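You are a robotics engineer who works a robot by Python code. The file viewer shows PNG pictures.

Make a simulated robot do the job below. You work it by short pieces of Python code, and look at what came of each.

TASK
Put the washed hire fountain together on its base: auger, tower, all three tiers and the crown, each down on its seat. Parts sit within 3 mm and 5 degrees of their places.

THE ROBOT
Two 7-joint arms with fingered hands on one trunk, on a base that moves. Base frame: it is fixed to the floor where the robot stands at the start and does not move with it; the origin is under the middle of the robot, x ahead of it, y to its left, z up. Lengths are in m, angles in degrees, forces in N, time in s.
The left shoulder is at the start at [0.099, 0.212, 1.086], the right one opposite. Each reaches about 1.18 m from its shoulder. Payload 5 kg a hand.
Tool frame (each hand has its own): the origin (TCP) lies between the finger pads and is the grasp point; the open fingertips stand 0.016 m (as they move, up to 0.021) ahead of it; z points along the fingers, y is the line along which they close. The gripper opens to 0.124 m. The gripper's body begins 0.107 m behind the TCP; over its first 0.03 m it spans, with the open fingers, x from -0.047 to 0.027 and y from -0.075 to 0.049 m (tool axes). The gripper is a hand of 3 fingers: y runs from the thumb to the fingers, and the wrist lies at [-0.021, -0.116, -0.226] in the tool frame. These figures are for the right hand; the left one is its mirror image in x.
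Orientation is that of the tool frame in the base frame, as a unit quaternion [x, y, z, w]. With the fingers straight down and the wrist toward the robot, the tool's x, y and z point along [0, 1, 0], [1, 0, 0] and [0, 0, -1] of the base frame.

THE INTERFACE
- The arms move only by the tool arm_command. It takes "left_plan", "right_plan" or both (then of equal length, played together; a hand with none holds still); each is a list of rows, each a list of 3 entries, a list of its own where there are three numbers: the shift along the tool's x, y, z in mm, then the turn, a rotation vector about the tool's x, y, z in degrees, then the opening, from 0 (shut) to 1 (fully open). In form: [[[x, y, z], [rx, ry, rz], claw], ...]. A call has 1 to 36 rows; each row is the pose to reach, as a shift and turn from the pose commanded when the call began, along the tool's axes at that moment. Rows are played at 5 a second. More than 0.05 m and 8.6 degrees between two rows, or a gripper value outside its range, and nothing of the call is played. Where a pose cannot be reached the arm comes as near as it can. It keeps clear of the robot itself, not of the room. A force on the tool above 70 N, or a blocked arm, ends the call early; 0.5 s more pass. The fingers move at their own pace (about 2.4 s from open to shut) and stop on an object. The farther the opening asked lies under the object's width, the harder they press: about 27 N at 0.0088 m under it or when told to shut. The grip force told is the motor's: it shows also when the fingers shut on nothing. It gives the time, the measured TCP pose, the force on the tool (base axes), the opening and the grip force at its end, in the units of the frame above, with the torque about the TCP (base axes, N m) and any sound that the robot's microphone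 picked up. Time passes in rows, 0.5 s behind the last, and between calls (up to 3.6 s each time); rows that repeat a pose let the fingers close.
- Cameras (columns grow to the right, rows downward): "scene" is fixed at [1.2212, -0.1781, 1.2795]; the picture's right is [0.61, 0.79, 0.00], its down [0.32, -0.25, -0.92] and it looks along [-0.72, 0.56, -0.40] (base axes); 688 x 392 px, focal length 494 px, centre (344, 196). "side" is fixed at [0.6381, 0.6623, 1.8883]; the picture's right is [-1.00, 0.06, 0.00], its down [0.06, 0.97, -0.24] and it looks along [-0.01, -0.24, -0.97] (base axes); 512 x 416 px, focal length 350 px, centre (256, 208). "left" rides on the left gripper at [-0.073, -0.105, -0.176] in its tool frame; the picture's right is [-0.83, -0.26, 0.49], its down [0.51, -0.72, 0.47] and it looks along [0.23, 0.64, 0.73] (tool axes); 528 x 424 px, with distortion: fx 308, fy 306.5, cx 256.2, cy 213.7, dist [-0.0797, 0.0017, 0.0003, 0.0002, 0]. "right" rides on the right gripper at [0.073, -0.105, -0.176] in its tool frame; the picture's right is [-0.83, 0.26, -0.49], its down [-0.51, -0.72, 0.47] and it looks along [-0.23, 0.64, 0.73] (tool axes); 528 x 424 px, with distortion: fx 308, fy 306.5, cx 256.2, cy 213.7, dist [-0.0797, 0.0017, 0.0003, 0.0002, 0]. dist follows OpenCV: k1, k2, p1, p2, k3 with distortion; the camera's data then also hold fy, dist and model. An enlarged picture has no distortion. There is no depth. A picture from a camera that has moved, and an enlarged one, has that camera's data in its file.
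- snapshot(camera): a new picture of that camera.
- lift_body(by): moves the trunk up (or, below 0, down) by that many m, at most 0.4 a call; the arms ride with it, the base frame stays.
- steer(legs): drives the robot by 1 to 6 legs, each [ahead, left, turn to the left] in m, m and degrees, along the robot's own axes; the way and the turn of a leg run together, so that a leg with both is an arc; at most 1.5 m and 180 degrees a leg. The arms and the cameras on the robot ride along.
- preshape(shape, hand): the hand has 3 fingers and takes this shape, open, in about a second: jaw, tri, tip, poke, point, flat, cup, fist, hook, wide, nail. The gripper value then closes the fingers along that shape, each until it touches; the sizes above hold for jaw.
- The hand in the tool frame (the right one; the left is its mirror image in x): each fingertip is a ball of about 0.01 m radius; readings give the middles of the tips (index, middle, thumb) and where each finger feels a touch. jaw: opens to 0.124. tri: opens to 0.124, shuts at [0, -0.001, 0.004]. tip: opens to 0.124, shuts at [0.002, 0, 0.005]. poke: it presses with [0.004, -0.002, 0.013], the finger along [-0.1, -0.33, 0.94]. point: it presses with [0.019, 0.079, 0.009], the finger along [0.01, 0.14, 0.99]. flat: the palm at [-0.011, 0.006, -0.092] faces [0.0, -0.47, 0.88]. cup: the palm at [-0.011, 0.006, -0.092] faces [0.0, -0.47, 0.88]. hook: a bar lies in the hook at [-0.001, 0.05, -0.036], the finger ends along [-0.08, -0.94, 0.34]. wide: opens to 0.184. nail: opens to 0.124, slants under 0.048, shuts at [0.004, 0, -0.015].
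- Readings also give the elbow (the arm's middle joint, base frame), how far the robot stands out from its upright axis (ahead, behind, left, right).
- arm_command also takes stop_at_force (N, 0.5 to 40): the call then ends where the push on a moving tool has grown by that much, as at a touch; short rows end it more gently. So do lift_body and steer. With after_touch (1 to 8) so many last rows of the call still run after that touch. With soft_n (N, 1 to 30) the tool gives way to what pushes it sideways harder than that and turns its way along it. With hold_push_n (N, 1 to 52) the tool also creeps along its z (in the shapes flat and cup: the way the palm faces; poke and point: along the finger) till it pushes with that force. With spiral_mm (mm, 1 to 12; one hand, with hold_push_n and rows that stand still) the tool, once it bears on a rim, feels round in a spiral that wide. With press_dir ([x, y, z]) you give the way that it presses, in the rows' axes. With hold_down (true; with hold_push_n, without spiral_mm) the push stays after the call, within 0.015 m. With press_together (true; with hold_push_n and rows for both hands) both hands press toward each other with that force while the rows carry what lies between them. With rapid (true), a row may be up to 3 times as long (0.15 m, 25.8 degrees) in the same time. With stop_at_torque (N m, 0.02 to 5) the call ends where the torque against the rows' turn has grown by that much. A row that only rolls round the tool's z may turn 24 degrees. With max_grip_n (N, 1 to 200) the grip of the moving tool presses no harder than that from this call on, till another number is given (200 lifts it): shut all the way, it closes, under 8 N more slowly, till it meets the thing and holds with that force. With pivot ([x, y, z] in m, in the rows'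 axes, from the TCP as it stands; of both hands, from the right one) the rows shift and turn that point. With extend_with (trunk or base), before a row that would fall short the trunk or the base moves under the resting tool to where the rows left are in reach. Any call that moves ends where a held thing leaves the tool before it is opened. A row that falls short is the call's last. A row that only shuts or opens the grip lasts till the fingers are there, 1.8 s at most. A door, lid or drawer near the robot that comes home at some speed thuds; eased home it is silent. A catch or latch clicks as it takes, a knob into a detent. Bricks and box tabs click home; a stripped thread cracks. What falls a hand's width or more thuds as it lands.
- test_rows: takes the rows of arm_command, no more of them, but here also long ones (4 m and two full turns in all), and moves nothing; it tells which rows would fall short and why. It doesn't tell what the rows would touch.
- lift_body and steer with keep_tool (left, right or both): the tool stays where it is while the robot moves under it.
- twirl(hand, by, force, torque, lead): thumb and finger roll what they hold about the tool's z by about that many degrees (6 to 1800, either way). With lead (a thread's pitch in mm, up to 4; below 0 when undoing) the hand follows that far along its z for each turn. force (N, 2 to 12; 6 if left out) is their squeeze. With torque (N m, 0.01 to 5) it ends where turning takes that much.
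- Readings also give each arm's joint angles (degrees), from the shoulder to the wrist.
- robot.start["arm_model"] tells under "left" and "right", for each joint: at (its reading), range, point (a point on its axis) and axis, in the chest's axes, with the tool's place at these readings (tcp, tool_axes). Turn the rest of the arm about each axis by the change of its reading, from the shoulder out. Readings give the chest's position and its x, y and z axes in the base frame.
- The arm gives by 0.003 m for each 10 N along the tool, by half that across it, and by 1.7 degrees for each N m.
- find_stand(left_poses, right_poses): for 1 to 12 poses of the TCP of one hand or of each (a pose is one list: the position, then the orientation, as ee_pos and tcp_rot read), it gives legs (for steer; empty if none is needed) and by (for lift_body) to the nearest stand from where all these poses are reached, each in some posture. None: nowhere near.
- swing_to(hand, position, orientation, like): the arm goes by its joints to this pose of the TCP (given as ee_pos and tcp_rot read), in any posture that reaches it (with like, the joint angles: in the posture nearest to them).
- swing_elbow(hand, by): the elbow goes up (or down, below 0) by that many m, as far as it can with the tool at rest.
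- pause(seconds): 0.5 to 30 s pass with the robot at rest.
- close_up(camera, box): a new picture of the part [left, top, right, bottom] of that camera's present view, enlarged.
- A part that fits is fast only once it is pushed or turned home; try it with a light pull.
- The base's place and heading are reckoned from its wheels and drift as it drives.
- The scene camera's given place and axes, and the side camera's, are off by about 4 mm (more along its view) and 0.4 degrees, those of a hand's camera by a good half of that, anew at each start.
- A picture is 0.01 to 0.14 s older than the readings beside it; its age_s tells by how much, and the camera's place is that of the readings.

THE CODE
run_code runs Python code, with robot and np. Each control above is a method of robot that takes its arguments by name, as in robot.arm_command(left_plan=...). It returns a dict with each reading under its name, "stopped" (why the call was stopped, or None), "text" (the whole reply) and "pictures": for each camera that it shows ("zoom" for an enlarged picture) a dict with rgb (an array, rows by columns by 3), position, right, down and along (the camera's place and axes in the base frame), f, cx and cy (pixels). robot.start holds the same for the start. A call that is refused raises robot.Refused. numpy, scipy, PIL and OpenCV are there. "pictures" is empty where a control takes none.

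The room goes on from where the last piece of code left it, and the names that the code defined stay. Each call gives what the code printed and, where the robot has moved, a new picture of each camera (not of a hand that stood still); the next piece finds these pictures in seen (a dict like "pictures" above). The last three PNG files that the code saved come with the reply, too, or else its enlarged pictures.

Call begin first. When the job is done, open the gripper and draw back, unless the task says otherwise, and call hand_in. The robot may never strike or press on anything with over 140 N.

Request:
begin()

```text
The code runs in /workdir/runs/start0.
clock: 0.0
left_ee_pos: [0.5095, 0.6987, 1.13]
left_tcp_rot: [0.707, 0.707, -0.001, 0.001]
left_force: [0.2, -0.1, -0.8]
left_ft_torque: [0.0, -0.01, 0.0]
left_grip_width: 0.1236
left_grasp_force: 0.1
left_shape: jaw
left_fingertips: [[-0.0086, 0.0716, 0.0038], [0.0158, 0.072, 0.0051], [0.0006, -0.0712, 0.002]]
left_joint angles: [31.0, 78.1, 55.6, 100.1, 83.4, -104.0, 0.3]
left_elbow: [0.1131, 0.6858, 1.0128]
right_ee_pos: [0.6893, 0.076, 1.1561]
right_tcp_rot: [0.707, 0.707, 0.0, -0.001]
right_force: [-0.1, -1.3, -0.4]
right_ft_torque: [-0.02, -0.01, 0.03]
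right_grip_width: 0.1238
right_grasp_force: 0.1
right_shape: jaw
right_fingertips: [[0.0087, 0.0712, 0.0038], [-0.016, 0.0725, 0.0054], [0.0004, -0.0724, 0.0017]]
right_joint angles: [147.9, 23.2, -78.0, 104.8, -102.2, 99.1, -100.9]
right_elbow: [0.5175, -0.3665, 1.2593]
trunk travel left (down, up): [-0.275, 0.288]
robot x, y, heading: [0.0047, -0.0022, -0.1]
stands out: [0.785, 0.297, 0.793, 0.444]
chest position: [0.0819, 0.0004, 1.0984]
chest axes: [[0.8074, 0.0, -0.59], [0.0, 1.0, 0.0], [0.59, 0.0, 0.8074]]
at 0 s; pictures: scene, right, left, side
```

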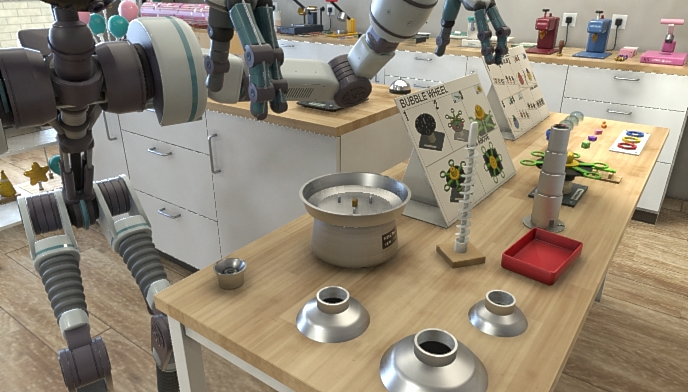

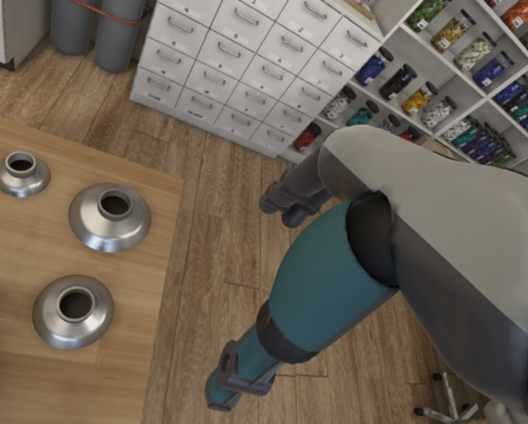

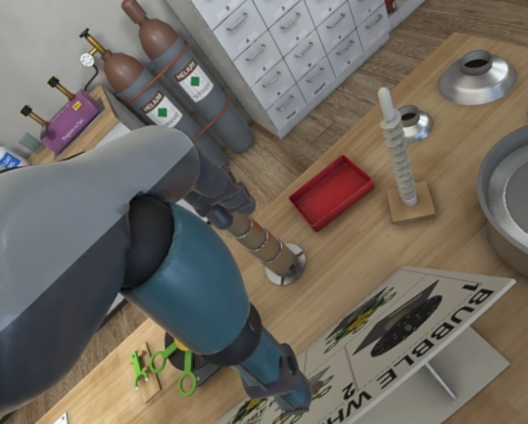

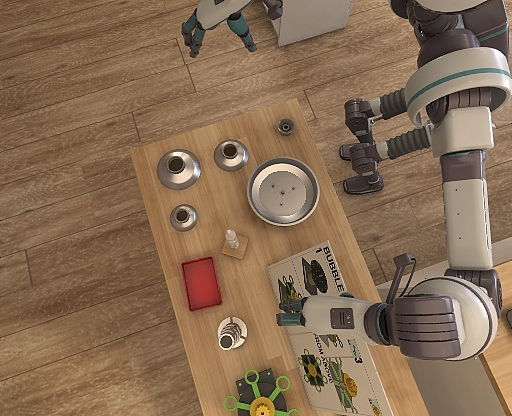

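```python
from PIL import Image
import cv2, json
print(robot.start.keys())
print(robot.start['arm_model'])
def save(p,name):
    Image.fromarray(np.array(p['rgb']).astype(np.uint8)).save(name)
def cu(cam,box,name):
    r=robot.close_up(camera=cam,box=box)
    p=r['pictures']['zoom']; save(p,name); 
    return p
z1=cu('scene',[280,150,430,280],'a.png')
z2=cu('scene',[420,100,600,290],'b.png')
z3=cu('side',[230,140,340,240],'c.png')
print({k:v for k,v in z1.items() if k!='rgb'}, z1['rgb'].shape)
for c,p in robot.start['pictures'].items(): print(c,{k:v for k,v in p.items() if k!='rgb'})
```

```text
dict_keys(['stopped', 'text', 'clock', 'left_ee_pos', 'left_tcp_rot', 'left_force', 'left_ft_torque', 'left_grip_width', 'left_grasp_force', 'left_shape', 'left_fingertips', 'left_joint angles', 'left_elbow', 'right_ee_pos', 'right_tcp_rot', 'right_force', 'right_ft_torque', 'right_grip_width', 'right_grasp_force', 'right_shape', 'right_fingertips', 'right_joint angles', 'right_elbow', 'trunk travel left (down, up)', 'robot x, y, heading', 'stands out', 'chest position', 'chest axes', 'pictures', 'arm_model'])
{'left': {'at': [30.95, 78.1, 55.58, 100.12, 83.39, -103.97, 0.26], 'range': [[-66.0, 170.0], [-23.0, 147.0], [-147.0, 147.0], [2.0, 144.0], [-164.0, 164.0], [-115.0, 115.0], [-172.0, 172.0]], 'point': [[0.02, 0.1279, 0.0], [0.02, 0.2117, 0.0], [0.0352, 0.3522, -0.0254], [0.0732, 0.686, -0.0493], [0.0845, 0.721, 0.0918], [0.0994, 0.7196, 0.3917], [0.1521, 0.7196, 0.3758]], 'axis': [[0.0, -1.0, 0.0], [0.8576, 0.0, 0.5143], [-0.106, -0.9785, 0.1768], [0.9919, -0.1165, -0.0501], [-0.0499, 0.0045, -0.9987], [-0.0017, -1.0, -0.0045], [-0.9572, 0.0004, 0.2896]], 'slides': [False, False, False, False, False, False, False], 'tcp': [0.326, 0.6982, 0.278], 'tool_axes': [[0.0004, 1.0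, 0.0001], [0.8073, -0.0004, 0.5901], [0.5901, -0.0002, -0.8073]]}, 'right': {'at': [147.86, 23.18, -77.99, 104.78, -102.24, 99.07, -100.85], 'range': [[-66.0, 170.0], [-23.0, 147.0], [-147.0, 147.0], [2.0, 144.0], [-164.0, 164.0], [-115.0, 115.0], [-172.0, 172.0]], 'point': [[0.02, -0.128, 0.0], [0.02, -0.2117, 0.0], [0.0902, -0.2682, 0.1117], [0.255, -0.3677, 0.3881], [0.2585, -0.2361, 0.4507], [0.2294, 0.0551, 0.5179], [0.282, 0.0551, 0.5019]], 'axis': [[0.0, -1.0, 0.0], [0.8467, 0.0, -0.532], [0.4891, -0.3936, 0.7784], [-0.8718, -0.1913, 0.451], [-0.0971, 0.9698, 0.2237], [-0.2844, 0.1884, -0.94], [0.9571, 0.0, -0.2896]], 'slides': [False, False, False, False, False, False, False], 'tcp': [0.4559, 0.0765, 0.4042], 'tool_axes': [[0.0, 1.0, 0.0001], [0.8073, -0.0001, 0.5901], [0.5901, 0.0001, -0.8073]]}}
{'position': array([ 1.2212, -0.1781,  1.2795]), 'right': array([0.6132, 0.7899, 0.    ]), 'down': array([ 0.3167, -0.2458, -0.9161]), 'along': array([-0.7237,  0.5618, -0.4009]), 'f': 1488.5, 'cx': 310.8, 'cy': 138.7, 'age_s': 0.071} (392, 688, 3)
scene {'position': array([ 1.2212, -0.1781,  1.2795]), 'right': array([0.6132, 0.7899, 0.    ]), 'down': array([ 0.3167, -0.2458, -0.9161]), 'along': array([-0.7237,  0.5618, -0.4009]), 'f': 493.6, 'cx': 344.0, 'cy': 196.0, 'age_s': 0.071}
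right {'position': array([0.5853, 0.1486, 1.3314]), 'right': array([ 0.2608, -0.8308,  0.4917]), 'down': array([-0.7229, -0.5056, -0.471 ]), 'along': array([ 0.6399, -0.2326, -0.7324]), 'f': 308.0, 'cx': 256.2, 'cy': 213.7, 'fy': 306.5, 'dist': array([-0.0797,  0.0017,  0.0003,  0.0002,  0.    ]), 'model': 'radial', 'age_s': 0.094}
left {'position': array([0.4056, 0.6256, 1.3057]), 'right': array([-0.2607, -0.8307, -0.492 ]), 'down': array([-0.721 ,  0.5064, -0.473 ]), 'along': array([ 0.642 ,  0.2314, -0.731 ]), 'f': 308.0, 'cx': 256.2, 'cy': 213.7, 'fy': 306.5, 'dist': array([-0.0797,  0.0017,  0.0003,  0.0002,  0.    ]), 'model': 'radial', 'age_s': 0.072}
side {'position': array([0.6381, 0.6623, 1.8883]), 'right': array([-0.9983,  0.0577,  0.    ]), 'down': array([ 0.0559,  0.9686, -0.2424]), 'along': array([-0.014 , -0.242 , -0.9702]), 'f': 350.3, 'cx': 256.0, 'cy': 208.0, 'age_s': 0.099}
at 0 s; pictures: a.png, b.png, c.png
```

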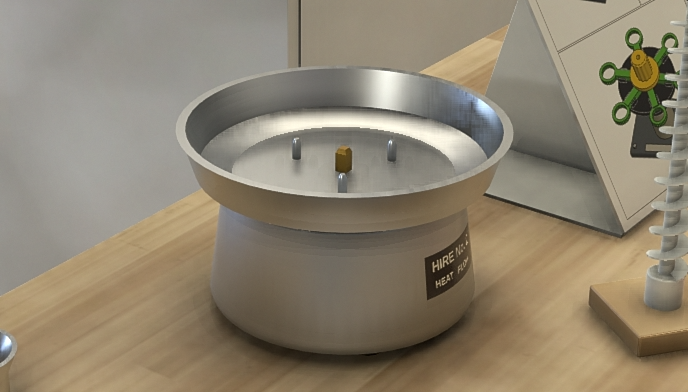

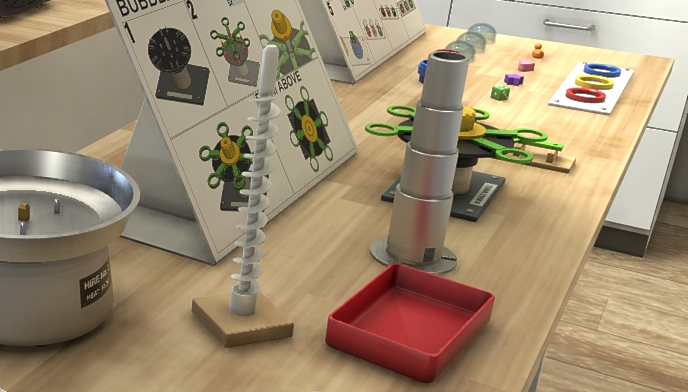

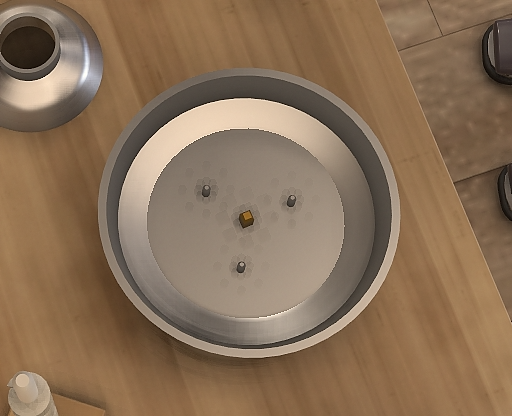

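```python
z1=cu('side',[205,305,265,360],'a.png')
z2=cu('side',[210,215,270,270],'b.png')
z3=cu('side',[258,168,308,213],'c.png')
```

```text
at 0 s; pictures: a.png, b.png, c.png
```

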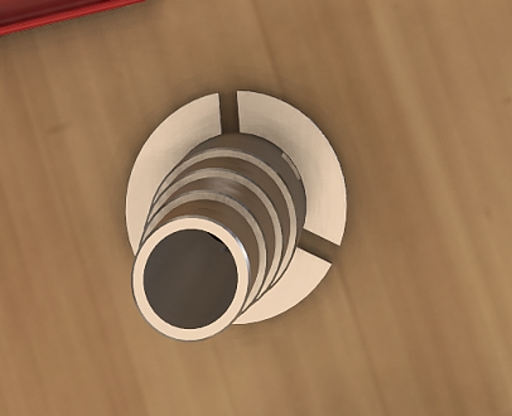

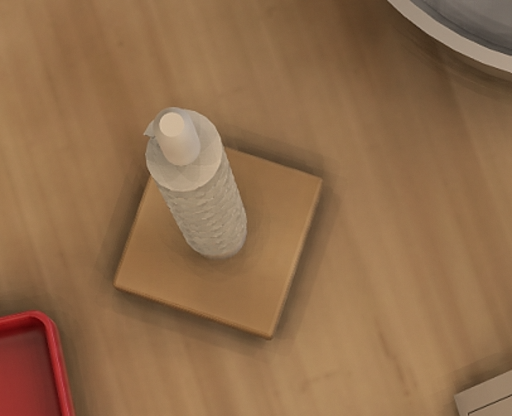

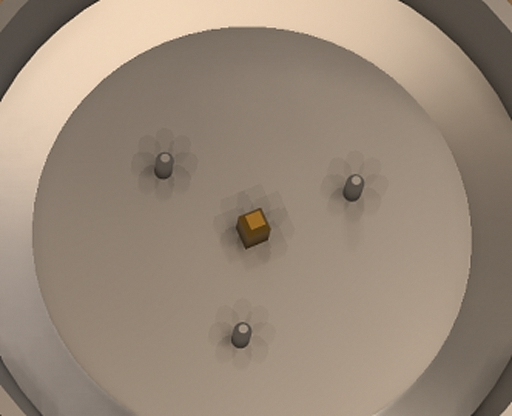

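```python
z1=cu('side',[145,105,305,245],'a.png')
z2=cu('scene',[190,235,290,300],'b.png')
z3=cu('scene',[500,180,590,240],'c.png')
```

```text
at 0 s; pictures: a.png, b.png, c.png
```

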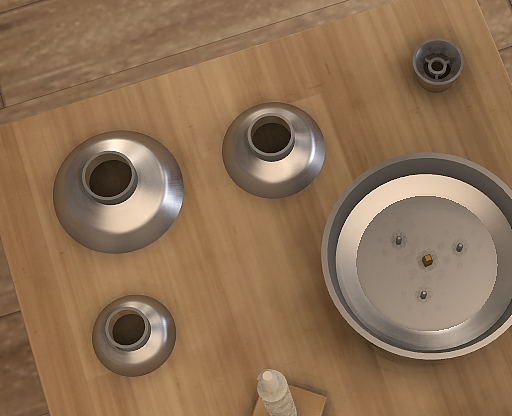

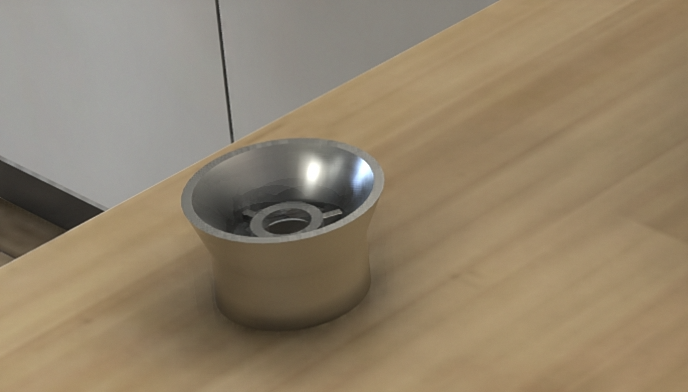

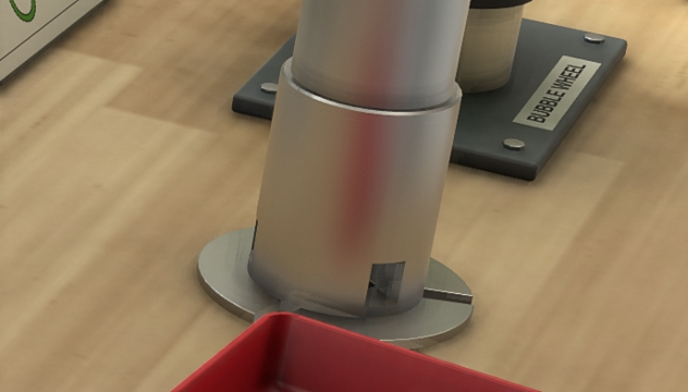

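```python
z1=cu('scene',[285,270,540,392],'a.png')
z2=cu('scene',[420,115,510,275],'b.png')
z3=cu('left',[210,190,330,300],'c.png')
```

```text
at 0 s; pictures: a.png, b.png, c.png
```

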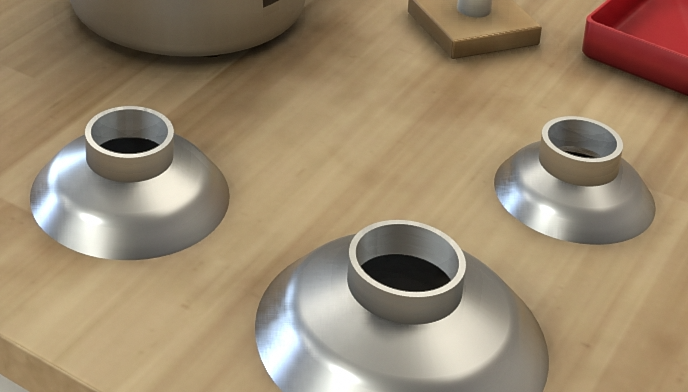

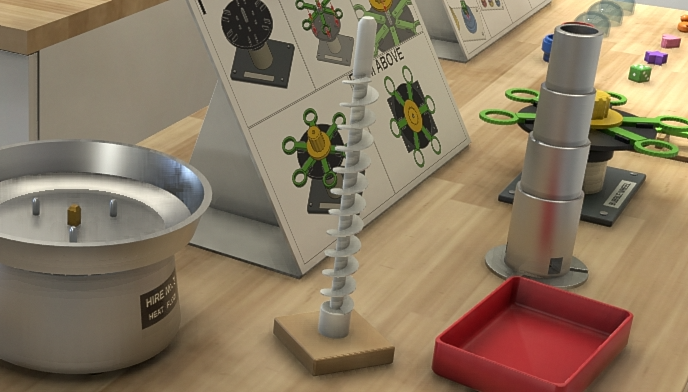

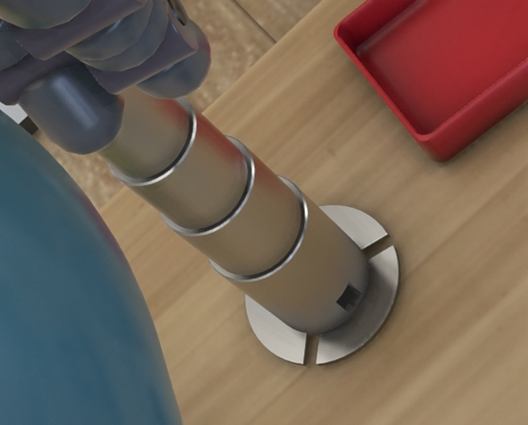

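```python
from scipy.spatial.transform import Rotation as Rot
from scipy.optimize import least_squares
np.set_printoptions(precision=4,suppress=True,linewidth=160)
def ray(p,u,v):
    f=p['f']; fy=p.get('fy',f)
    x=(u-p['cx'])/f; y=(v-p['cy'])/fy
    if 'dist' in p and p['dist'] is not None:
        K=np.array([[f,0,p['cx']],[0,fy,p['cy']],[0,0,1.]])
        x,y=cv2.undistortPoints(np.array([[[u,v]]],float),K,np.array(p['dist'],float))[0,0]
    d=np.array(p['along'])+x*np.array(p['right'])+y*np.array(p['down'])
    return np.array(p['position'],float),d/np.linalg.norm(d)
def proj(p,P):
    P=np.atleast_2d(P)-np.array(p['position'])
    z=P@np.array(p['along']); x=P@np.array(p['right'])/z; y=P@np.array(p['down'])/z
    if 'dist' in p and p['dist'] is not None:
        k1,k2,p1,p2,k3=p['dist']; r2=x*x+y*y; s=1+k1*r2+k2*r2*r2+k3*r2**3
        x,y=x*s+2*p1*x*y+p2*(r2+2*x*x), y*s+p1*(r2+2*y*y)+2*p2*x*y
    return np.c_[p['cx']+p['f']*x,p['cy']+p.get('fy',p['f'])*y]
def onz(p,u,v,z):
    o,d=ray(p,u,v); return o+d*(z-o[2])/d[2]
def tri(obs):
    A=np.zeros((3,3));b=np.zeros(3);R=[]
    for p,u,v in obs:
        o,d=ray(p,u,v);M=np.eye(3)-np.outer(d,d);A+=M;b+=M@o;R.append((o,M))
    X=np.linalg.solve(A,b)
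    return X,[round(float(np.linalg.norm(M@(X-o))),4) for o,M in R]
Z={}
def cz(cam,box,key,name=None):
    r=robot.close_up(camera=cam,box=box); p=r['pictures']['zoom']; Z[key]=p
    if name: save(p,name)
    return p
sb=cz('scene',[280,150,430,280],'sb'); tb=cz('side',[258,168,308,213],'tb')
print('peg',tri([(sb,343,149),(tb,255,220)]))
print('pins',tri([(sb,297,139),(tb,356,181)]),tri([(sb,391,141),(tb,243,329)]),tri([(sb,343,175),(tb,165,159)]))
sa=cz('scene',[420,115,510,275],'sa'); ta=cz('side',[210,215,270,270],'ta'); tt=cz('side',[205,305,265,360],'tt')
print('auger top',tri([(sa,368,19),(ta,172,124)]))
print('tower top',tri([(sa,580,30),(tt,190,278)]))
print('block corner',tri([(sa,313,363),(ta,115,286)]),tri([(sa,313,363),(ta,165,130)]), tri([(sa,394,347),(ta,115,286)]))
s3=cz('scene',[285,270,540,392],'s3'); t3=cz('side',[145,105,305,245],'t3')
print('mid',tri([(s3,129,131),(t3,271,134)]))
print('big',tri([(s3,407,258),(t3,110,175)]))
print('small',tri([(s3,582,139),(t3,127,328)]))
sc=cz('scene',[190,235,290,300],'sc')
print('crown',tri([(sc,283,190),(t3,438,61)]))
S0=robot.start['pictures']
print('table corner',tri([(S0['scene'],155,296),(S0['side'],298,98)]))
```

```text
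peg (array([0.5432, 0.3709, 0.8916]), [0.0028, 0.0028])
pins (array([0.5096, 0.3594, 0.8901]), [0.0029, 0.0029]) (array([0.5496, 0.4062, 0.8898]), [0.0027, 0.0027]) (array([0.5707, 0.3484, 0.8898]), [0.0031, 0.0031])
auger top (array([0.6978, 0.5106, 1.053 ]), [0.0038, 0.0038])
tower top (array([0.7183, 0.7667, 1.0048]), [0.0041, 0.0041])
block corner (array([0.7196, 0.5089, 0.7768]), [0.026, 0.026]) (array([0.7174, 0.4651, 0.7967]), [0.0027, 0.0027]) (array([0.7412, 0.5297, 0.7985]), [0.0038, 0.0038])
mid (array([0.6982, 0.2017, 0.8283]), [0.0033, 0.0033])
big (array([0.8747, 0.2416, 0.833 ]), [0.0048, 0.0048])
small (array([0.8593, 0.4089, 0.8225]), [0.0041, 0.0041])
crown (array([0.5067, 0.1194, 0.8182]), [0.0024, 0.0024])
table corner (array([ 0.4532, -0.0018,  0.7796]), [0.0045, 0.0045])
at 0 s; pictures: 019_zoom.png, 020_zoom.png, 021_zoom.png
```

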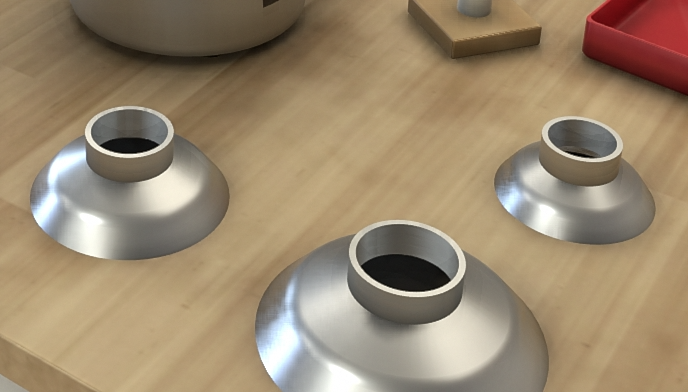

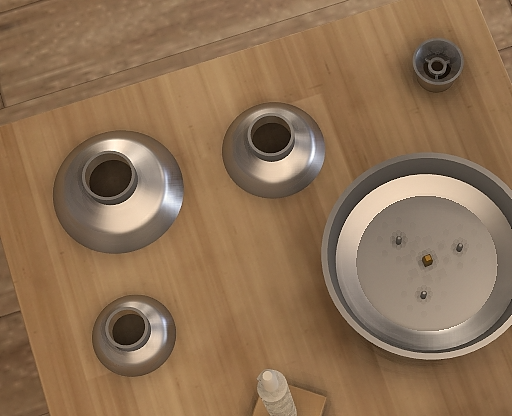

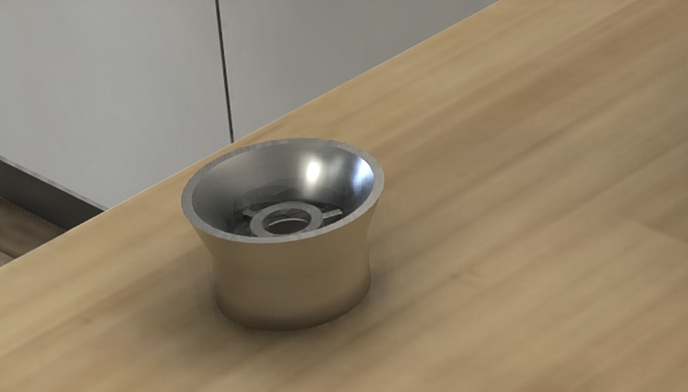

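```python
print('easel top',tri([(S0['scene'],394,96),(S0['side'],328,241)]))
print('easel foot',tri([(S0['scene'],449,227),(S0['side'],268,267)]))
print('table edge',onz(S0['side'],298,98,.78),onz(S0['side'],375,285,.78),onz(S0['side'],131,148,.78),onz(S0['side'],203,415,.78))
def wid(p,u1,u2,P): return abs(u2-u1)*((np.array(P)-p['position'])@p['along'])/p['f']
print('tower top OD/ID',wid(tt,132,249,[.718,.767,1.005]),wid(tt,143,237,[.718,.767,1.005]),'flange',wid(tt,125,347,[.718,.767,.785]), 'slot',wid(tt,219,238,[.718,.767,.785]))
print('auger flight',wid(ta,146,223,[.698,.51,1.0]),'shaft',wid(sa,354,373,[.698,.51,1.03]),'hub',wid(sa,319,350,[.698,.51,.81]))
print('pin',wid(tb,155,174,[.54,.37,.88]),'peg',wid(tb,0,26,[.54,.37,.88]))
print('big collar',wid(t3,83,137,[.875,.24,.833]),wid(t3,89,132,[.875,.24,.833]),'skirt',wid(t3,53,184,[.875,.24,.78]))
print('mid collar',wid(t3,247,295,[.7,.2,.828]),wid(t3,252,290,[.7,.2,.828]),'skirt',wid(t3,222,325,[.7,.2,.78]))
print('small collar',wid(t3,105,151,[.86,.41,.822]),wid(t3,110,145,[.86,.41,.822]),'skirt',wid(t3,92,176,[.86,.41,.78]))
print('crown',wid(t3,413,464,[.5,.12,.818]))
ST={'r':robot.start}
def upd(r):
    ST['r']=r; return r
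def pose(h):
    r=ST['r']; return np.array(r[h+'_ee_pos'],float),Rot.from_quat(r[h+'_tcp_rot'])
def tool(h,head,tilt):
    # side grasp: closing line horizontal, camera on top; head = heading of z, tilt = angle of z from straight down
    a=np.radians(head);t=np.radians(tilt)
    z=np.array([np.cos(a)*np.sin(t),np.sin(a)*np.sin(t),-np.cos(t)])
    y=np.array([-np.sin(a),np.cos(a),0])*(1 if h=='left' else -1)
    return Rot.from_matrix(np.c_[np.cross(y,z),y,z])
def rows_abs(h,poses,claws,p0=None,R0=None):
    if p0 is None: p0,R0=pose(h)
    return [[list(map(float,R0.inv().apply(np.array(p)-p0)*1000)),list(map(float,(R0.inv()*R).as_rotvec(degrees=True))),float(c)] for (p,R),c in zip(poses,claws)]
def test(h,poses,claw=1):
    return robot.test_rows(**{h+'_plan':rows_abs(h,poses,[claw]*len(poses))})['text']
for head in (-20,0,20,40,60):
  for tilt in (45,70):
    R=tool('left',head,tilt)
    print(head,tilt,test('left',[([.6,.55,1.3],R),([.698,.511,1.035],R),([.543,.371,1.35],R),([.543,.371,1.0],R)]))
```

```text
easel top (array([0.4593, 0.5464, 1.054 ]), [0.0012, 0.0012])
easel foot (array([0.6015, 0.5829, 0.789 ]), [0.007, 0.007])
table edge [ 0.4506 -0.0061  0.78  ] [0.269 0.652 0.78 ] [1.0351 0.1509 0.78  ] [0.8074 0.9825 0.78  ]
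tower top OD/ID 0.036679387822738954 0.029468909874679157 flange 0.08748315586592179 slot 0.007487297123659972
auger flight 0.026096252763098293 shaft 0.013593137448321482 hub 0.024439016098892014
pin 0.006163528997189537 peg 0.008434302838259368
big collar 0.05825089473481938 0.0463849717332821 skirt 0.14778439513835515
mid collar 0.052561709146810166 0.041611353074558044 skirt 0.11739730397770946
small collar 0.048283835472713296 0.03673770090315142 skirt 0.09145916933128362
crown 0.057408078458877784
-20 45 left hand would fall short: row 4 (row 4: joint 4 at its end (1 is at the shoulder); short by 0.176 m and 0.0 degrees; the last pose is in reach with the trunk moved by -0.25 m; with extend_with the robot looks for a place from which the rows are in reach)
left fingertips at the last pose, as now bent (base frame): [[0.576, 0.434, 1.003], [0.56, 0.44, 0.985], [0.52, 0.303, 0.998]]
-20 70 left hand would fall short: row 4 (row 4: joint 4 at its end (1 is at the shoulder); short by 0.295 m and 0.0 degrees; the last pose is in reach with the trunk moved by 0.25 m; with extend_with the robot looks for a place from which the rows are in reach)
left fingertips at the last pose, as now bent (base frame): [[0.574, 0.435, 1.007], [0.567, 0.438, 0.983], [0.521, 0.303, 0.998]]
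0 45 left hand would fall short: row 4 (row 4: joint 4 at its end (1 is at the shoulder); short by 0.166 m and 0.0 degrees; the last pose is in reach with the trunk moved by -0.25 m; with extend_with the robot looks for a place from which the rows are in reach)
left fingertips at the last pose, as now bent (base frame): [[0.553, 0.442, 1.003], [0.536, 0.442, 0.985], [0.545, 0.299, 0.998]]
0 70 left hand would fall short: row 4 (row 4: joint 4 at its end (1 is at the shoulder); short by 0.299 m and 0.0 degrees; the last pose is in reach with the trunk moved by 0.25 m; with extend_with the robot looks for a place from which the rows are in reach)
left fingertips at the last pose, as now bent (base frame): [[0.55, 0.442, 1.007], [0.543, 0.442, 0.983], [0.545, 0.299, 0.998]]
20 45 left hand would fall short: row 4 (row 4: joint 2, 7 at its end (1 is at the shoulder); short by 0.242 m and 1.0 degrees; the last pose is in reach with the trunk moved by 0.15 m; with extend_with the robot looks for a place from which the rows are in reach)
left fingertips at the last pose, as now bent (base frame): [[0.528, 0.441, 1.003], [0.512, 0.435, 0.985], [0.569, 0.304, 0.998]]
20 70 left hand would fall short: row 3, 4 (row 3: joint 6, 7 at its end (1 is at the shoulder); short by 0.342 m and 0.0 degrees; the last pose is in reach with the trunk moved by 0.2 m; with extend_with the robot looks for a place from which the rows are in reach)
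left fingertips at the last pose, as now bent (base frame): [[0.526, 0.44, 1.007], [0.518, 0.437, 0.983], [0.57, 0.304, 0.998]]
40 45 left hand would fall short: row 2, 3, 4 (row 2: joint 6, 7 at its end (1 is at the shoulder); short by 0.203 m and 0.0 degrees; another posture of the arm reaches the last pose; with extend_with the robot looks for a place from which the rows are in reach)
left fingertips at the last pose, as now bent (base frame): [[0.505, 0.431, 1.003], [0.492, 0.42, 0.985], [0.591, 0.317, 0.998]]
40 70 left hand would fall short: row 1, 2, 3, 4 (row 1: joint 6, 7 at its end (1 is at the shoulder); short by 0.013 m and 7.0 degrees; another posture of the arm reaches the last pose; with extend_with the robot looks for a place from which the rows are in reach)
left fingertips at the last pose, as now bent (base frame): [[0.503, 0.43, 1.007], [0.497, 0.425, 0.983], [0.591, 0.317, 0.999]]
60 45 left hand would fall short: row 1, 2, 3, 4 (row 1: joint 6, 7 at its end (1 is at the shoulder); short by 0.012 m and 8.0 degrees; another posture of the arm reaches the last pose; with extend_with the robot looks for a place from which the rows are in reach)
left fingertips at the last pose, as now bent (base frame): [[0.487, 0.414, 1.003], [0.478, 0.4, 0.985], [0.606, 0.336, 0.998]]
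60 70 left hand would fall short: row 1, 2, 3, 4 (row 1: joint 6, 7 at its end (1 is at the shoulder); short by 0.038 m and 24.0 degrees; another posture of the arm reaches the last pose; with extend_with the robot looks for a place from which the rows are in reach)
left fingertips at the last pose, as now bent (base frame): [[0.485, 0.412, 1.007], [0.482, 0.406, 0.983], [0.607, 0.336, 0.999]]
at 0 s; pictures: scene, side
```

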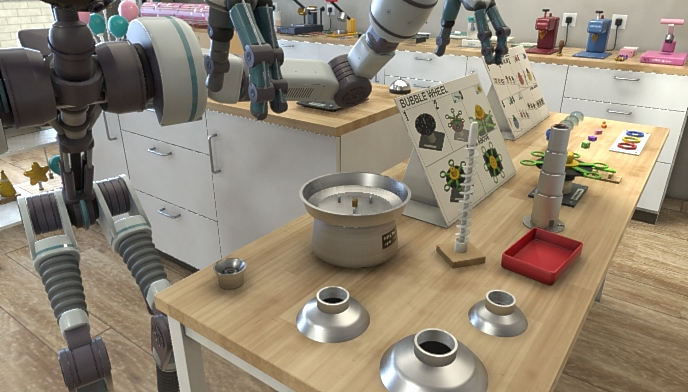

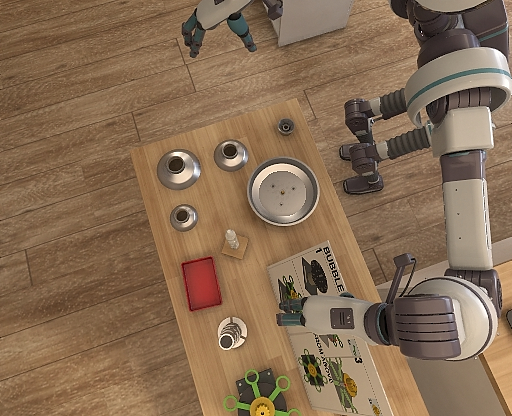

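```python
AM=robot.start['arm_model']
def chest(r=None):
    r=r or ST['r']; return np.array(r['chest position']),np.array(r['chest axes']).T
def fk(h,q,ch=None):
    m=AM[h]; c,C=ch or chest()
    R=np.eye(3);t=np.zeros(3);pts=[]
    for i in range(7):
        a=np.array(m['axis'][i]);a=a/np.linalg.norm(a);p=np.array(m['point'][i])
        pts.append(R@p+t)
        Ri=Rot.from_rotvec(a*np.radians(q[i]-m['at'][i])).as_matrix()
        t=t+R@(p-Ri@p);R=R@Ri
    P=R@np.array(m['tcp'])+t; T=R@np.array(m['tool_axes']).T
    return c+C@P,Rot.from_matrix(C@T),np.array([c+C@x for x in pts])
for h in ('left','right'):
    p,R,pts=fk(h,ST['r'][h+'_joint angles']); print(p,R.as_quat(),'\n',pts)
def down(head):
    # fingers straight down, tool y along heading
    a=np.radians(head); y=np.array([np.cos(a),np.sin(a),0]); z=np.array([0,0,-1.])
    return Rot.from_matrix(np.c_[np.cross(y,z),y,z])
for head in (-45,0,45,90):
    R=down(head)
    print('L',head,test('left',[([.6,.55,1.2],R),([.698,.511,1.035],R),([.543,.371,1.22],R),([.543,.371,1.11],R),([.718,.767,.985],R),([.718,.767,1.37],R),([.543,.371,1.37],R),([.543,.371,1.08],R)]).split('\n')[0])
for head in (0,45,90):
    R=down(head)
    print('R',head,test('right',[([.6,.3,1.2],R),([.698,.511,1.035],R),([.543,.371,1.22],R),([.543,.371,1.11],R),([.718,.767,.985],R)]).split('\n')[0])
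for head in (0,30,60,90):
    R=tool('right',head,45)
    print('R45',head,test('right',[([.7,.2,1.1],R),([.875,.24,.82],R),([.875,.24,1.22],R),([.543,.371,1.22],R),([.543,.371,.96],R)]).split('\n')[0])
```

```text
[0.5089 0.6987 1.131 ] [ 0.707   0.7072 -0.0001  0.0006] 
 [[0.098  0.1283 1.0866]
 [0.098  0.2121 1.0866]
 [0.0954 0.3526 1.0571]
 [0.112  0.6864 1.0154]
 [0.2042 0.7215 1.1228]
 [0.3929 0.7202 1.3564]
 [0.4261 0.7202 1.3124]]
[0.6882 0.0766 1.156 ] [ 0.707   0.7072 -0.0003  0.0004] 
 [[ 0.098  -0.1276  1.0866]
 [ 0.098  -0.2113  1.0866]
 [ 0.2206 -0.2678  1.1354]
 [ 0.5166 -0.3675  1.2616]
 [ 0.5563 -0.2359  1.3101]
 [ 0.5725  0.0554  1.3814]
 [ 0.6055  0.0553  1.3375]]
L -45 left hand would fall short: row 6, 7 (row 6: the arm is stretched; short by 0.16 m and 0.0 degrees; another posture of the arm reaches the last pose; with extend_with the robot looks for a place from which the rows are in reach)
L 0 every row is in reach
L 45 every row is in reach
L 90 every row is in reach
R 0 right hand would fall short: row 2, 3, 5 (row 2: joint 2 at its end (1 is at the shoulder); short by 0.058 m and 0.0 degrees; no clear posture reaches the last pose from here; it does with the base 0.0 m ahead and 0.45 to the left; with extend_with the robot looks for a place from which the rows are in reach)
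R 45 right hand would fall short: row 5 (row 5: joint 2 at its end (1 is at the shoulder); short by 0.253 m and 0.0 degrees; no clear posture reaches the last pose from here; it does with the base 0.0 m ahead and 0.3 to the left; with extend_with the robot looks for a place from which the rows are in reach)
R 90 right hand would fall short: row 1, 2, 3, 4, 5 (row 1: joint 7 at its end (1 is at the shoulder); short by 0.026 m and 9.0 degrees; no clear posture reaches the last pose from here; it does with the base 0.212 m ahead and 0.212 to the left; with extend_with the robot looks for a place from which the rows are in reach)
R45 0 right hand would fall short: row 4, 5 (row 4: the arm would meet the robot's body; short by 0.216 m and 0.0 degrees; no clear posture reaches the last pose from here; it does with the base 0.0 m ahead and 0.1 to the left; it does with the tool turned by [21.0, 0.0, 21.0] degrees about the base axes; with extend_with the robot looks for a place from which the rows are in reach)
R45 30 every row is in reach
R45 60 every row is in reach
R45 90 every row is in reach
at 0 s; pictures: scene, side
```

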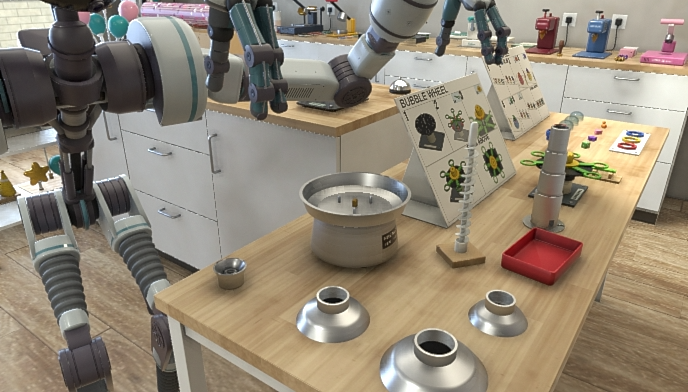

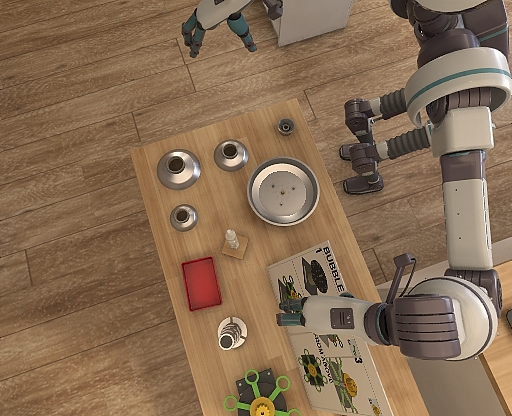

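```python
def brief(r,h=None):
    for k in (['left','right'] if h is None else [h]):
        R=Rot.from_quat(r[k+'_tcp_rot']).as_matrix()
        print(k,'p',np.array(r[k+'_ee_pos']),'z',R[:,2].round(3),'yhead %.1f'%np.degrees(np.arctan2(R[1,1],R[0,1])),'F',r[k+'_force'],'T',r[k+'_ft_torque'],'w',r[k+'_grip_width'],'g',r[k+'_grasp_force'],'\n   q',r[k+'_joint angles'],'elb',r[k+'_elbow'])
    if r['stopped']: print('STOPPED',r['stopped'])
r=upd(robot.lift_body(by=0.2)); print(r['text'])
```

```text
clock: 3.1
left_ee_pos: [0.5104, 0.6988, 1.3289]
left_tcp_rot: [0.707, 0.707, -0.003, -0.001]
left_force: [0.9, 0.4, -1.2]
left_ft_torque: [-0.01, 0.02, 0.02]
left_grip_width: 0.1236
left_grasp_force: 0.1
left_shape: jaw
left_fingertips: [[-0.0086, 0.0716, 0.0038], [0.0158, 0.072, 0.0051], [0.0006, -0.0712, 0.002]]
left_joint angles: [36.8, 79.1, 35.6, 96.5, 81.3, -103.0, 0.1]
left_elbow: [0.1065, 0.6837, 1.2215]
right_ee_pos: [0.6907, 0.076, 1.355]
right_tcp_rot: [0.707, 0.708, -0.002, -0.002]
right_force: [-0.5, 0.2, 0.1]
right_ft_torque: [-0.03, 0.0, -0.02]
right_grip_width: 0.1237
right_grasp_force: 0.1
right_shape: jaw
right_fingertips: [[0.0087, 0.0712, 0.0038], [-0.016, 0.0725, 0.0054], [0.0004, -0.0724, 0.0017]]
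right_joint angles: [133.2, 22.0, -77.5, 99.3, -104.4, 98.3, -105.4]
right_elbow: [0.4862, -0.36, 1.4439]
trunk travel left (down, up): [-0.475, 0.088]
robot x, y, heading: [0.0048, -0.0022, -0.1]
stands out: [0.786, 0.26, 0.793, 0.436]
chest position: [0.0445, -0.0006, 1.291]
chest axes: [[0.9193, -0.0002, -0.3936], [0.0001, 1.0, -0.0002], [0.3936, 0.0001, 0.9193]]
at 3 s; pictures: scene, right, left, side
```

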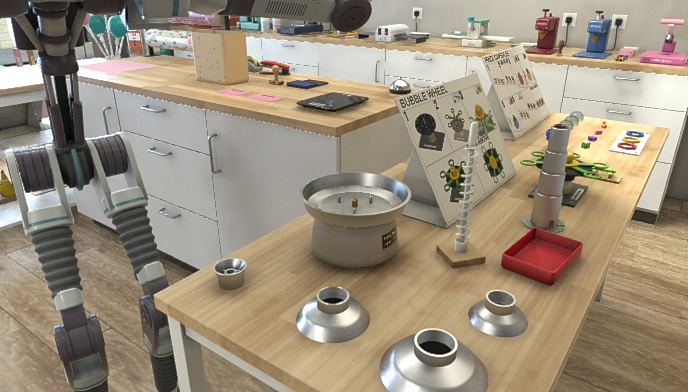

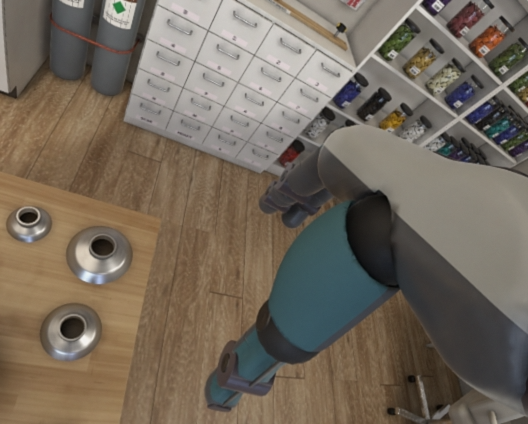

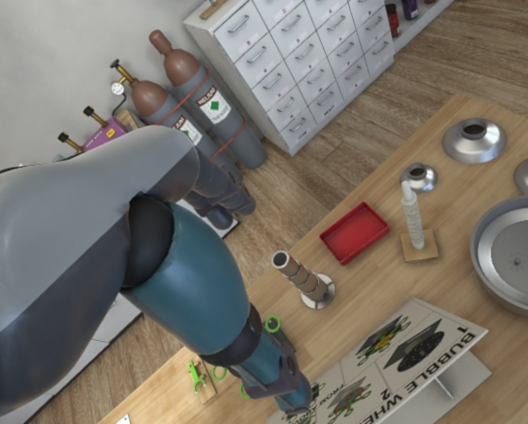

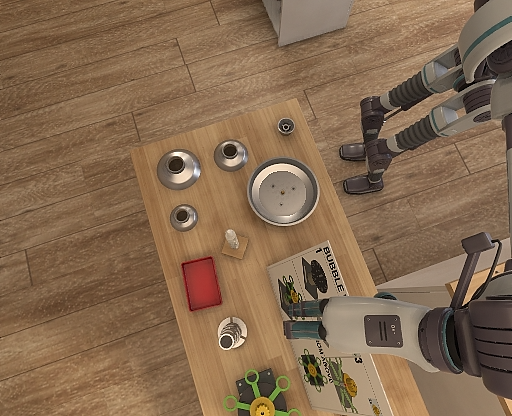

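```python
from scipy.spatial.transform import Slerp
CMD={}; CL={'left':1.0,'right':1.0}
def cpose(h): return CMD.get(h) or pose(h)
def interp(p0,R0,p1,R1,step,astep):
    d=np.linalg.norm(np.array(p1)-p0); a=np.degrees((R0.inv()*R1).magnitude())
    n=max(1,int(np.ceil(max(d/step,a/astep)-1e-9)))
    s=Slerp([0,1],Rot.concatenate([R0,R1]))
    return [(p0+(np.array(p1)-p0)*k/n,s(k/n)) for k in range(1,n+1)]
def go(h,way,claw=None,step=0.03,astep=6,hold=0,show=True,**kw):
    # way: list of (p,R); straight lines between them
    if claw is None: claw=CL[h]
    p,R=cpose(h); P=[]
    for p1,R1 in way:
        if p1 is None:p1=p
        if R1 is None:R1=R
        P+=interp(p,R,np.array(p1,float),R1,step,astep); p,R=P[-1]
    P+=[P[-1]]*hold
    while P:
        chunk,P=P[:36],P[36:]
        p0,R0=cpose(h)
        r=upd(robot.arm_command(**{h+'_plan':rows_abs(h,chunk,[claw]*len(chunk),p0,R0)},**kw))
        CL[h]=claw
        pm,Rm=pose(h)
        err=np.linalg.norm(pm-chunk[-1][0])
        if r['stopped'] or err>0.008 or any(k in kw for k in('soft_n','hold_push_n')):
            CMD.pop(h,None)
            if r['stopped'] or err>0.008:
                print('!! err %.4f'%err, r['stopped']); 
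                print([l for l in r['text'].split('\n') if not l.startswith(('left_','right_','chest','stands','robot x','trunk'))]); break
        else: CMD[h]=chunk[-1]
    if show: brief(r,h)
    return r
def snap(cam):
    return robot.snapshot(camera=cam)['pictures'][cam]
def look(cam,P,half,key,name=None):
    p=snap(cam); u,v=proj(p,P)[0]; H,W=p['rgb'].shape[:2]
    hw=half; hh=half*H/W
    u=min(max(u,hw),W-hw); v=min(max(v,hh),H-hh)
    return cz(cam,[int(round(u-hw)),int(round(v-hh)),int(round(u+hw)),int(round(v+hh))],key,name)
B=np.array([.543,.371,.885])
look('scene',B,57,'B_scene','a.png'); look('side',B,42,'B_side','b.png')
r=go('left',[([.54,.40,1.25],down(20)),([.54,.40,1.12],down(20))],hold=2)
look('left',B,60,'B_l1','c.png')
```

```text
left p [0.5421 0.3992 1.1216] z [ 0.004  0.002 -1.   ] yhead 20.0 F [-0.1, 0.1, 0.2] T [-0.02, 0.0, 0.01] w 0.1236 g 0.0 
   q [18.4, 98.8, 10.6, 137.0, 64.5, -74.9, 73.6] elb [0.1029, 0.6819, 1.3616]
at 7 s; pictures: scene, left, side, a.png, b.png, c.png
```

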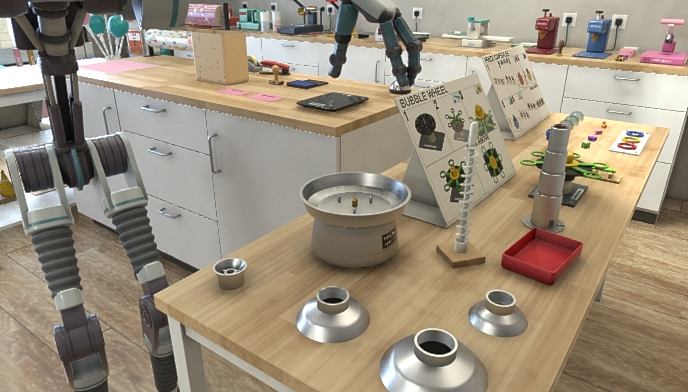

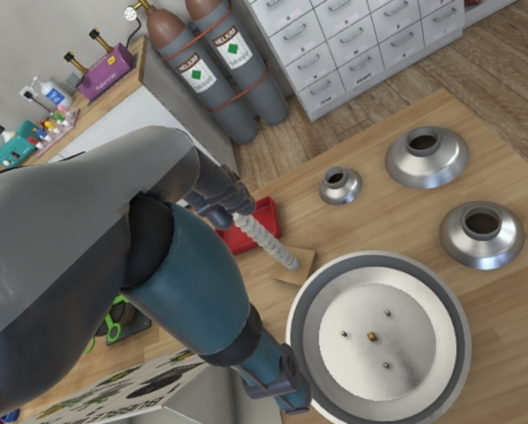

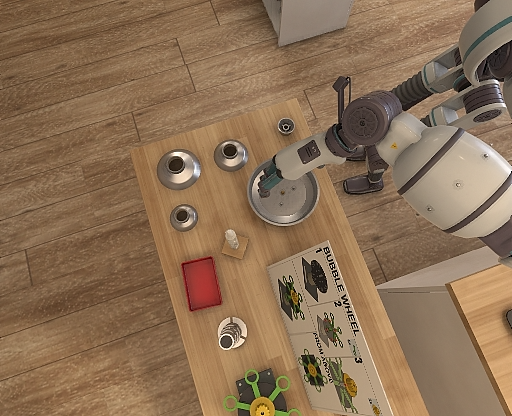

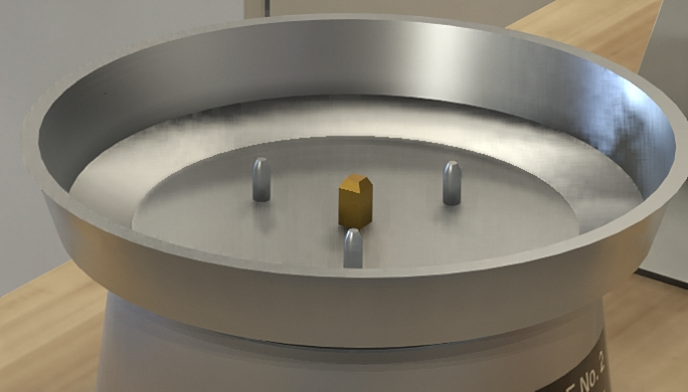

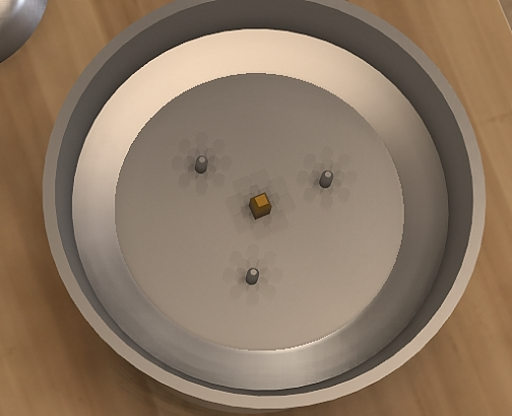

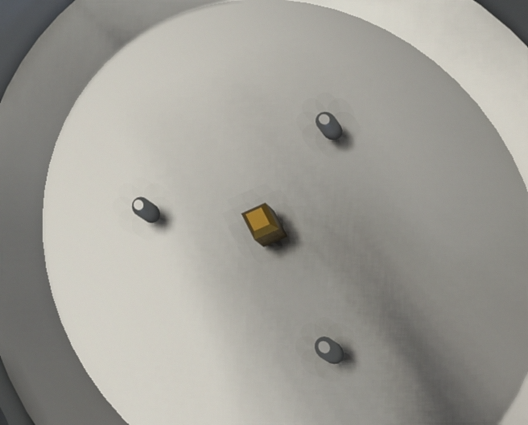

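```python
r=go('left',[([.56,.40,1.10],down(80))],hold=3)
look('left',B,60,'B_l2','a.png')
r=go('left',[([.66,.42,1.12],down(80)),([.68,.42,1.12],down(130))],hold=3)
look('left',B,60,'B_l3','b.png')
```

```text
left p [0.5615 0.3993 1.1001] z [ 0.007  0.005 -1.   ] yhead 79.9 F [-0.7, 0.5, -0.1] T [-0.01, -0.04, -0.02] w 0.1236 g 0.1 
   q [-9.5, 127.5, 26.1, 128.3, 82.1, -89.4, 139.5] elb [0.2495, 0.58, 1.5217]
left p [0.6814 0.4205 1.1216] z [ 0.002  0.005 -1.   ] yhead 129.9 F [-0.1, 0.0, -0.2] T [0.0, 0.0, -0.03] w 0.1236 g 0.0 
   q [-25.4, 142.0, 32.0, 92.5, 111.6, -99.0, 161.4] elb [0.3697, 0.4914, 1.5221]
at 13 s; pictures: scene, left, side, a.png, b.png
```

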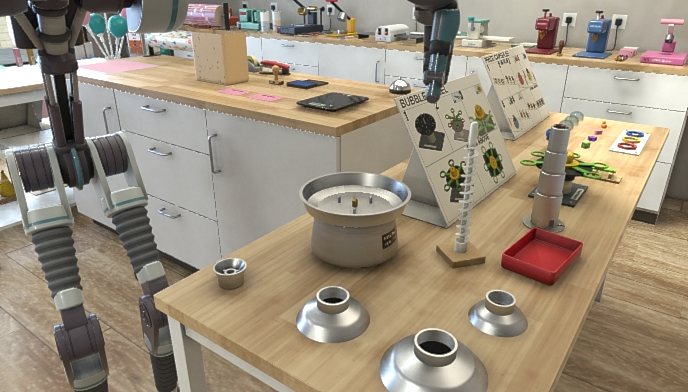

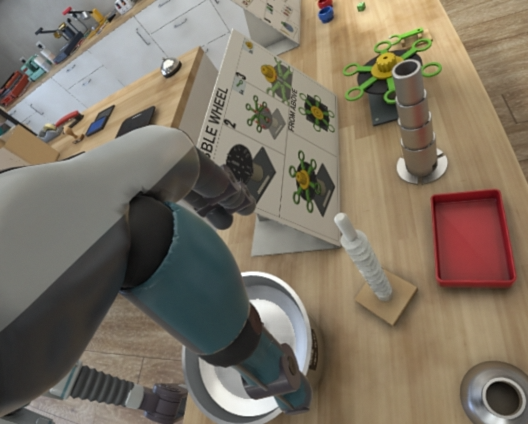

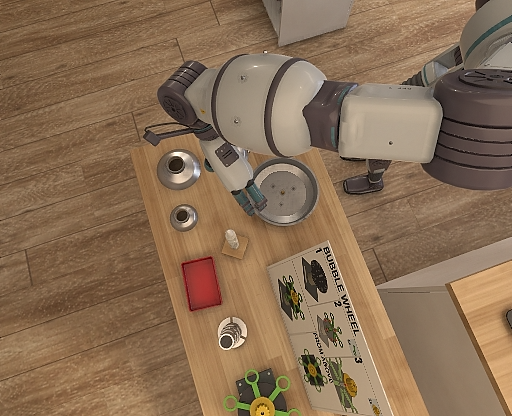

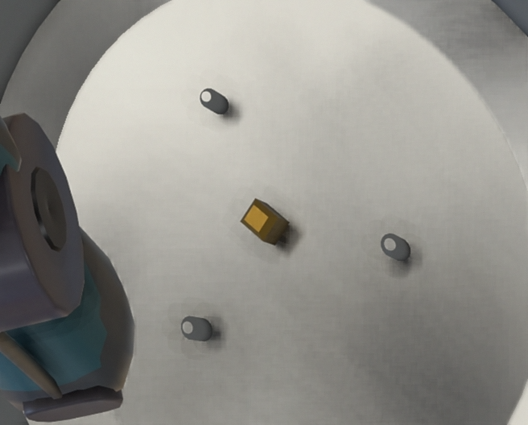

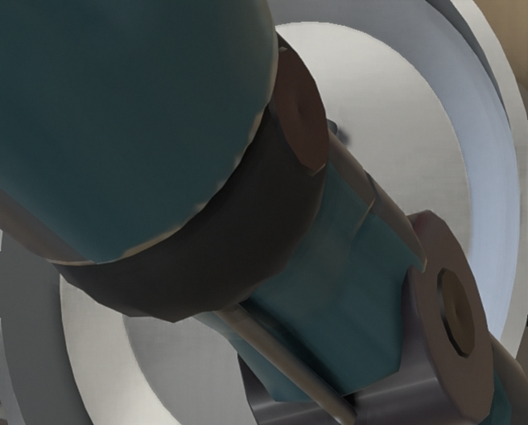

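```python
AT=np.array([.698,.511,1.053]); TT=np.array([.718,.767,1.005])
cz('left',[320,205,470,326],'A_l3','a.png')
cz('left',[340,52,510,189],'T_l3','b.png')
r=go('left',[([.67,.46,1.13],down(60)),([.66,.56,1.13],down(20))],hold=3)
```

```text
left p [0.6613 0.5606 1.1316] z [ 0.007 -0.    -1.   ] yhead 20.1 F [-0.7, -0.7, 0.4] T [0.0, -0.02, 0.01] w 0.1236 g 0.0 
   q [5.3, 100.9, 18.6, 109.6, 71.9, -61.0, 51.1] elb [0.1243, 0.6794, 1.3721]
at 18 s; pictures: scene, left, side, a.png, b.png
```

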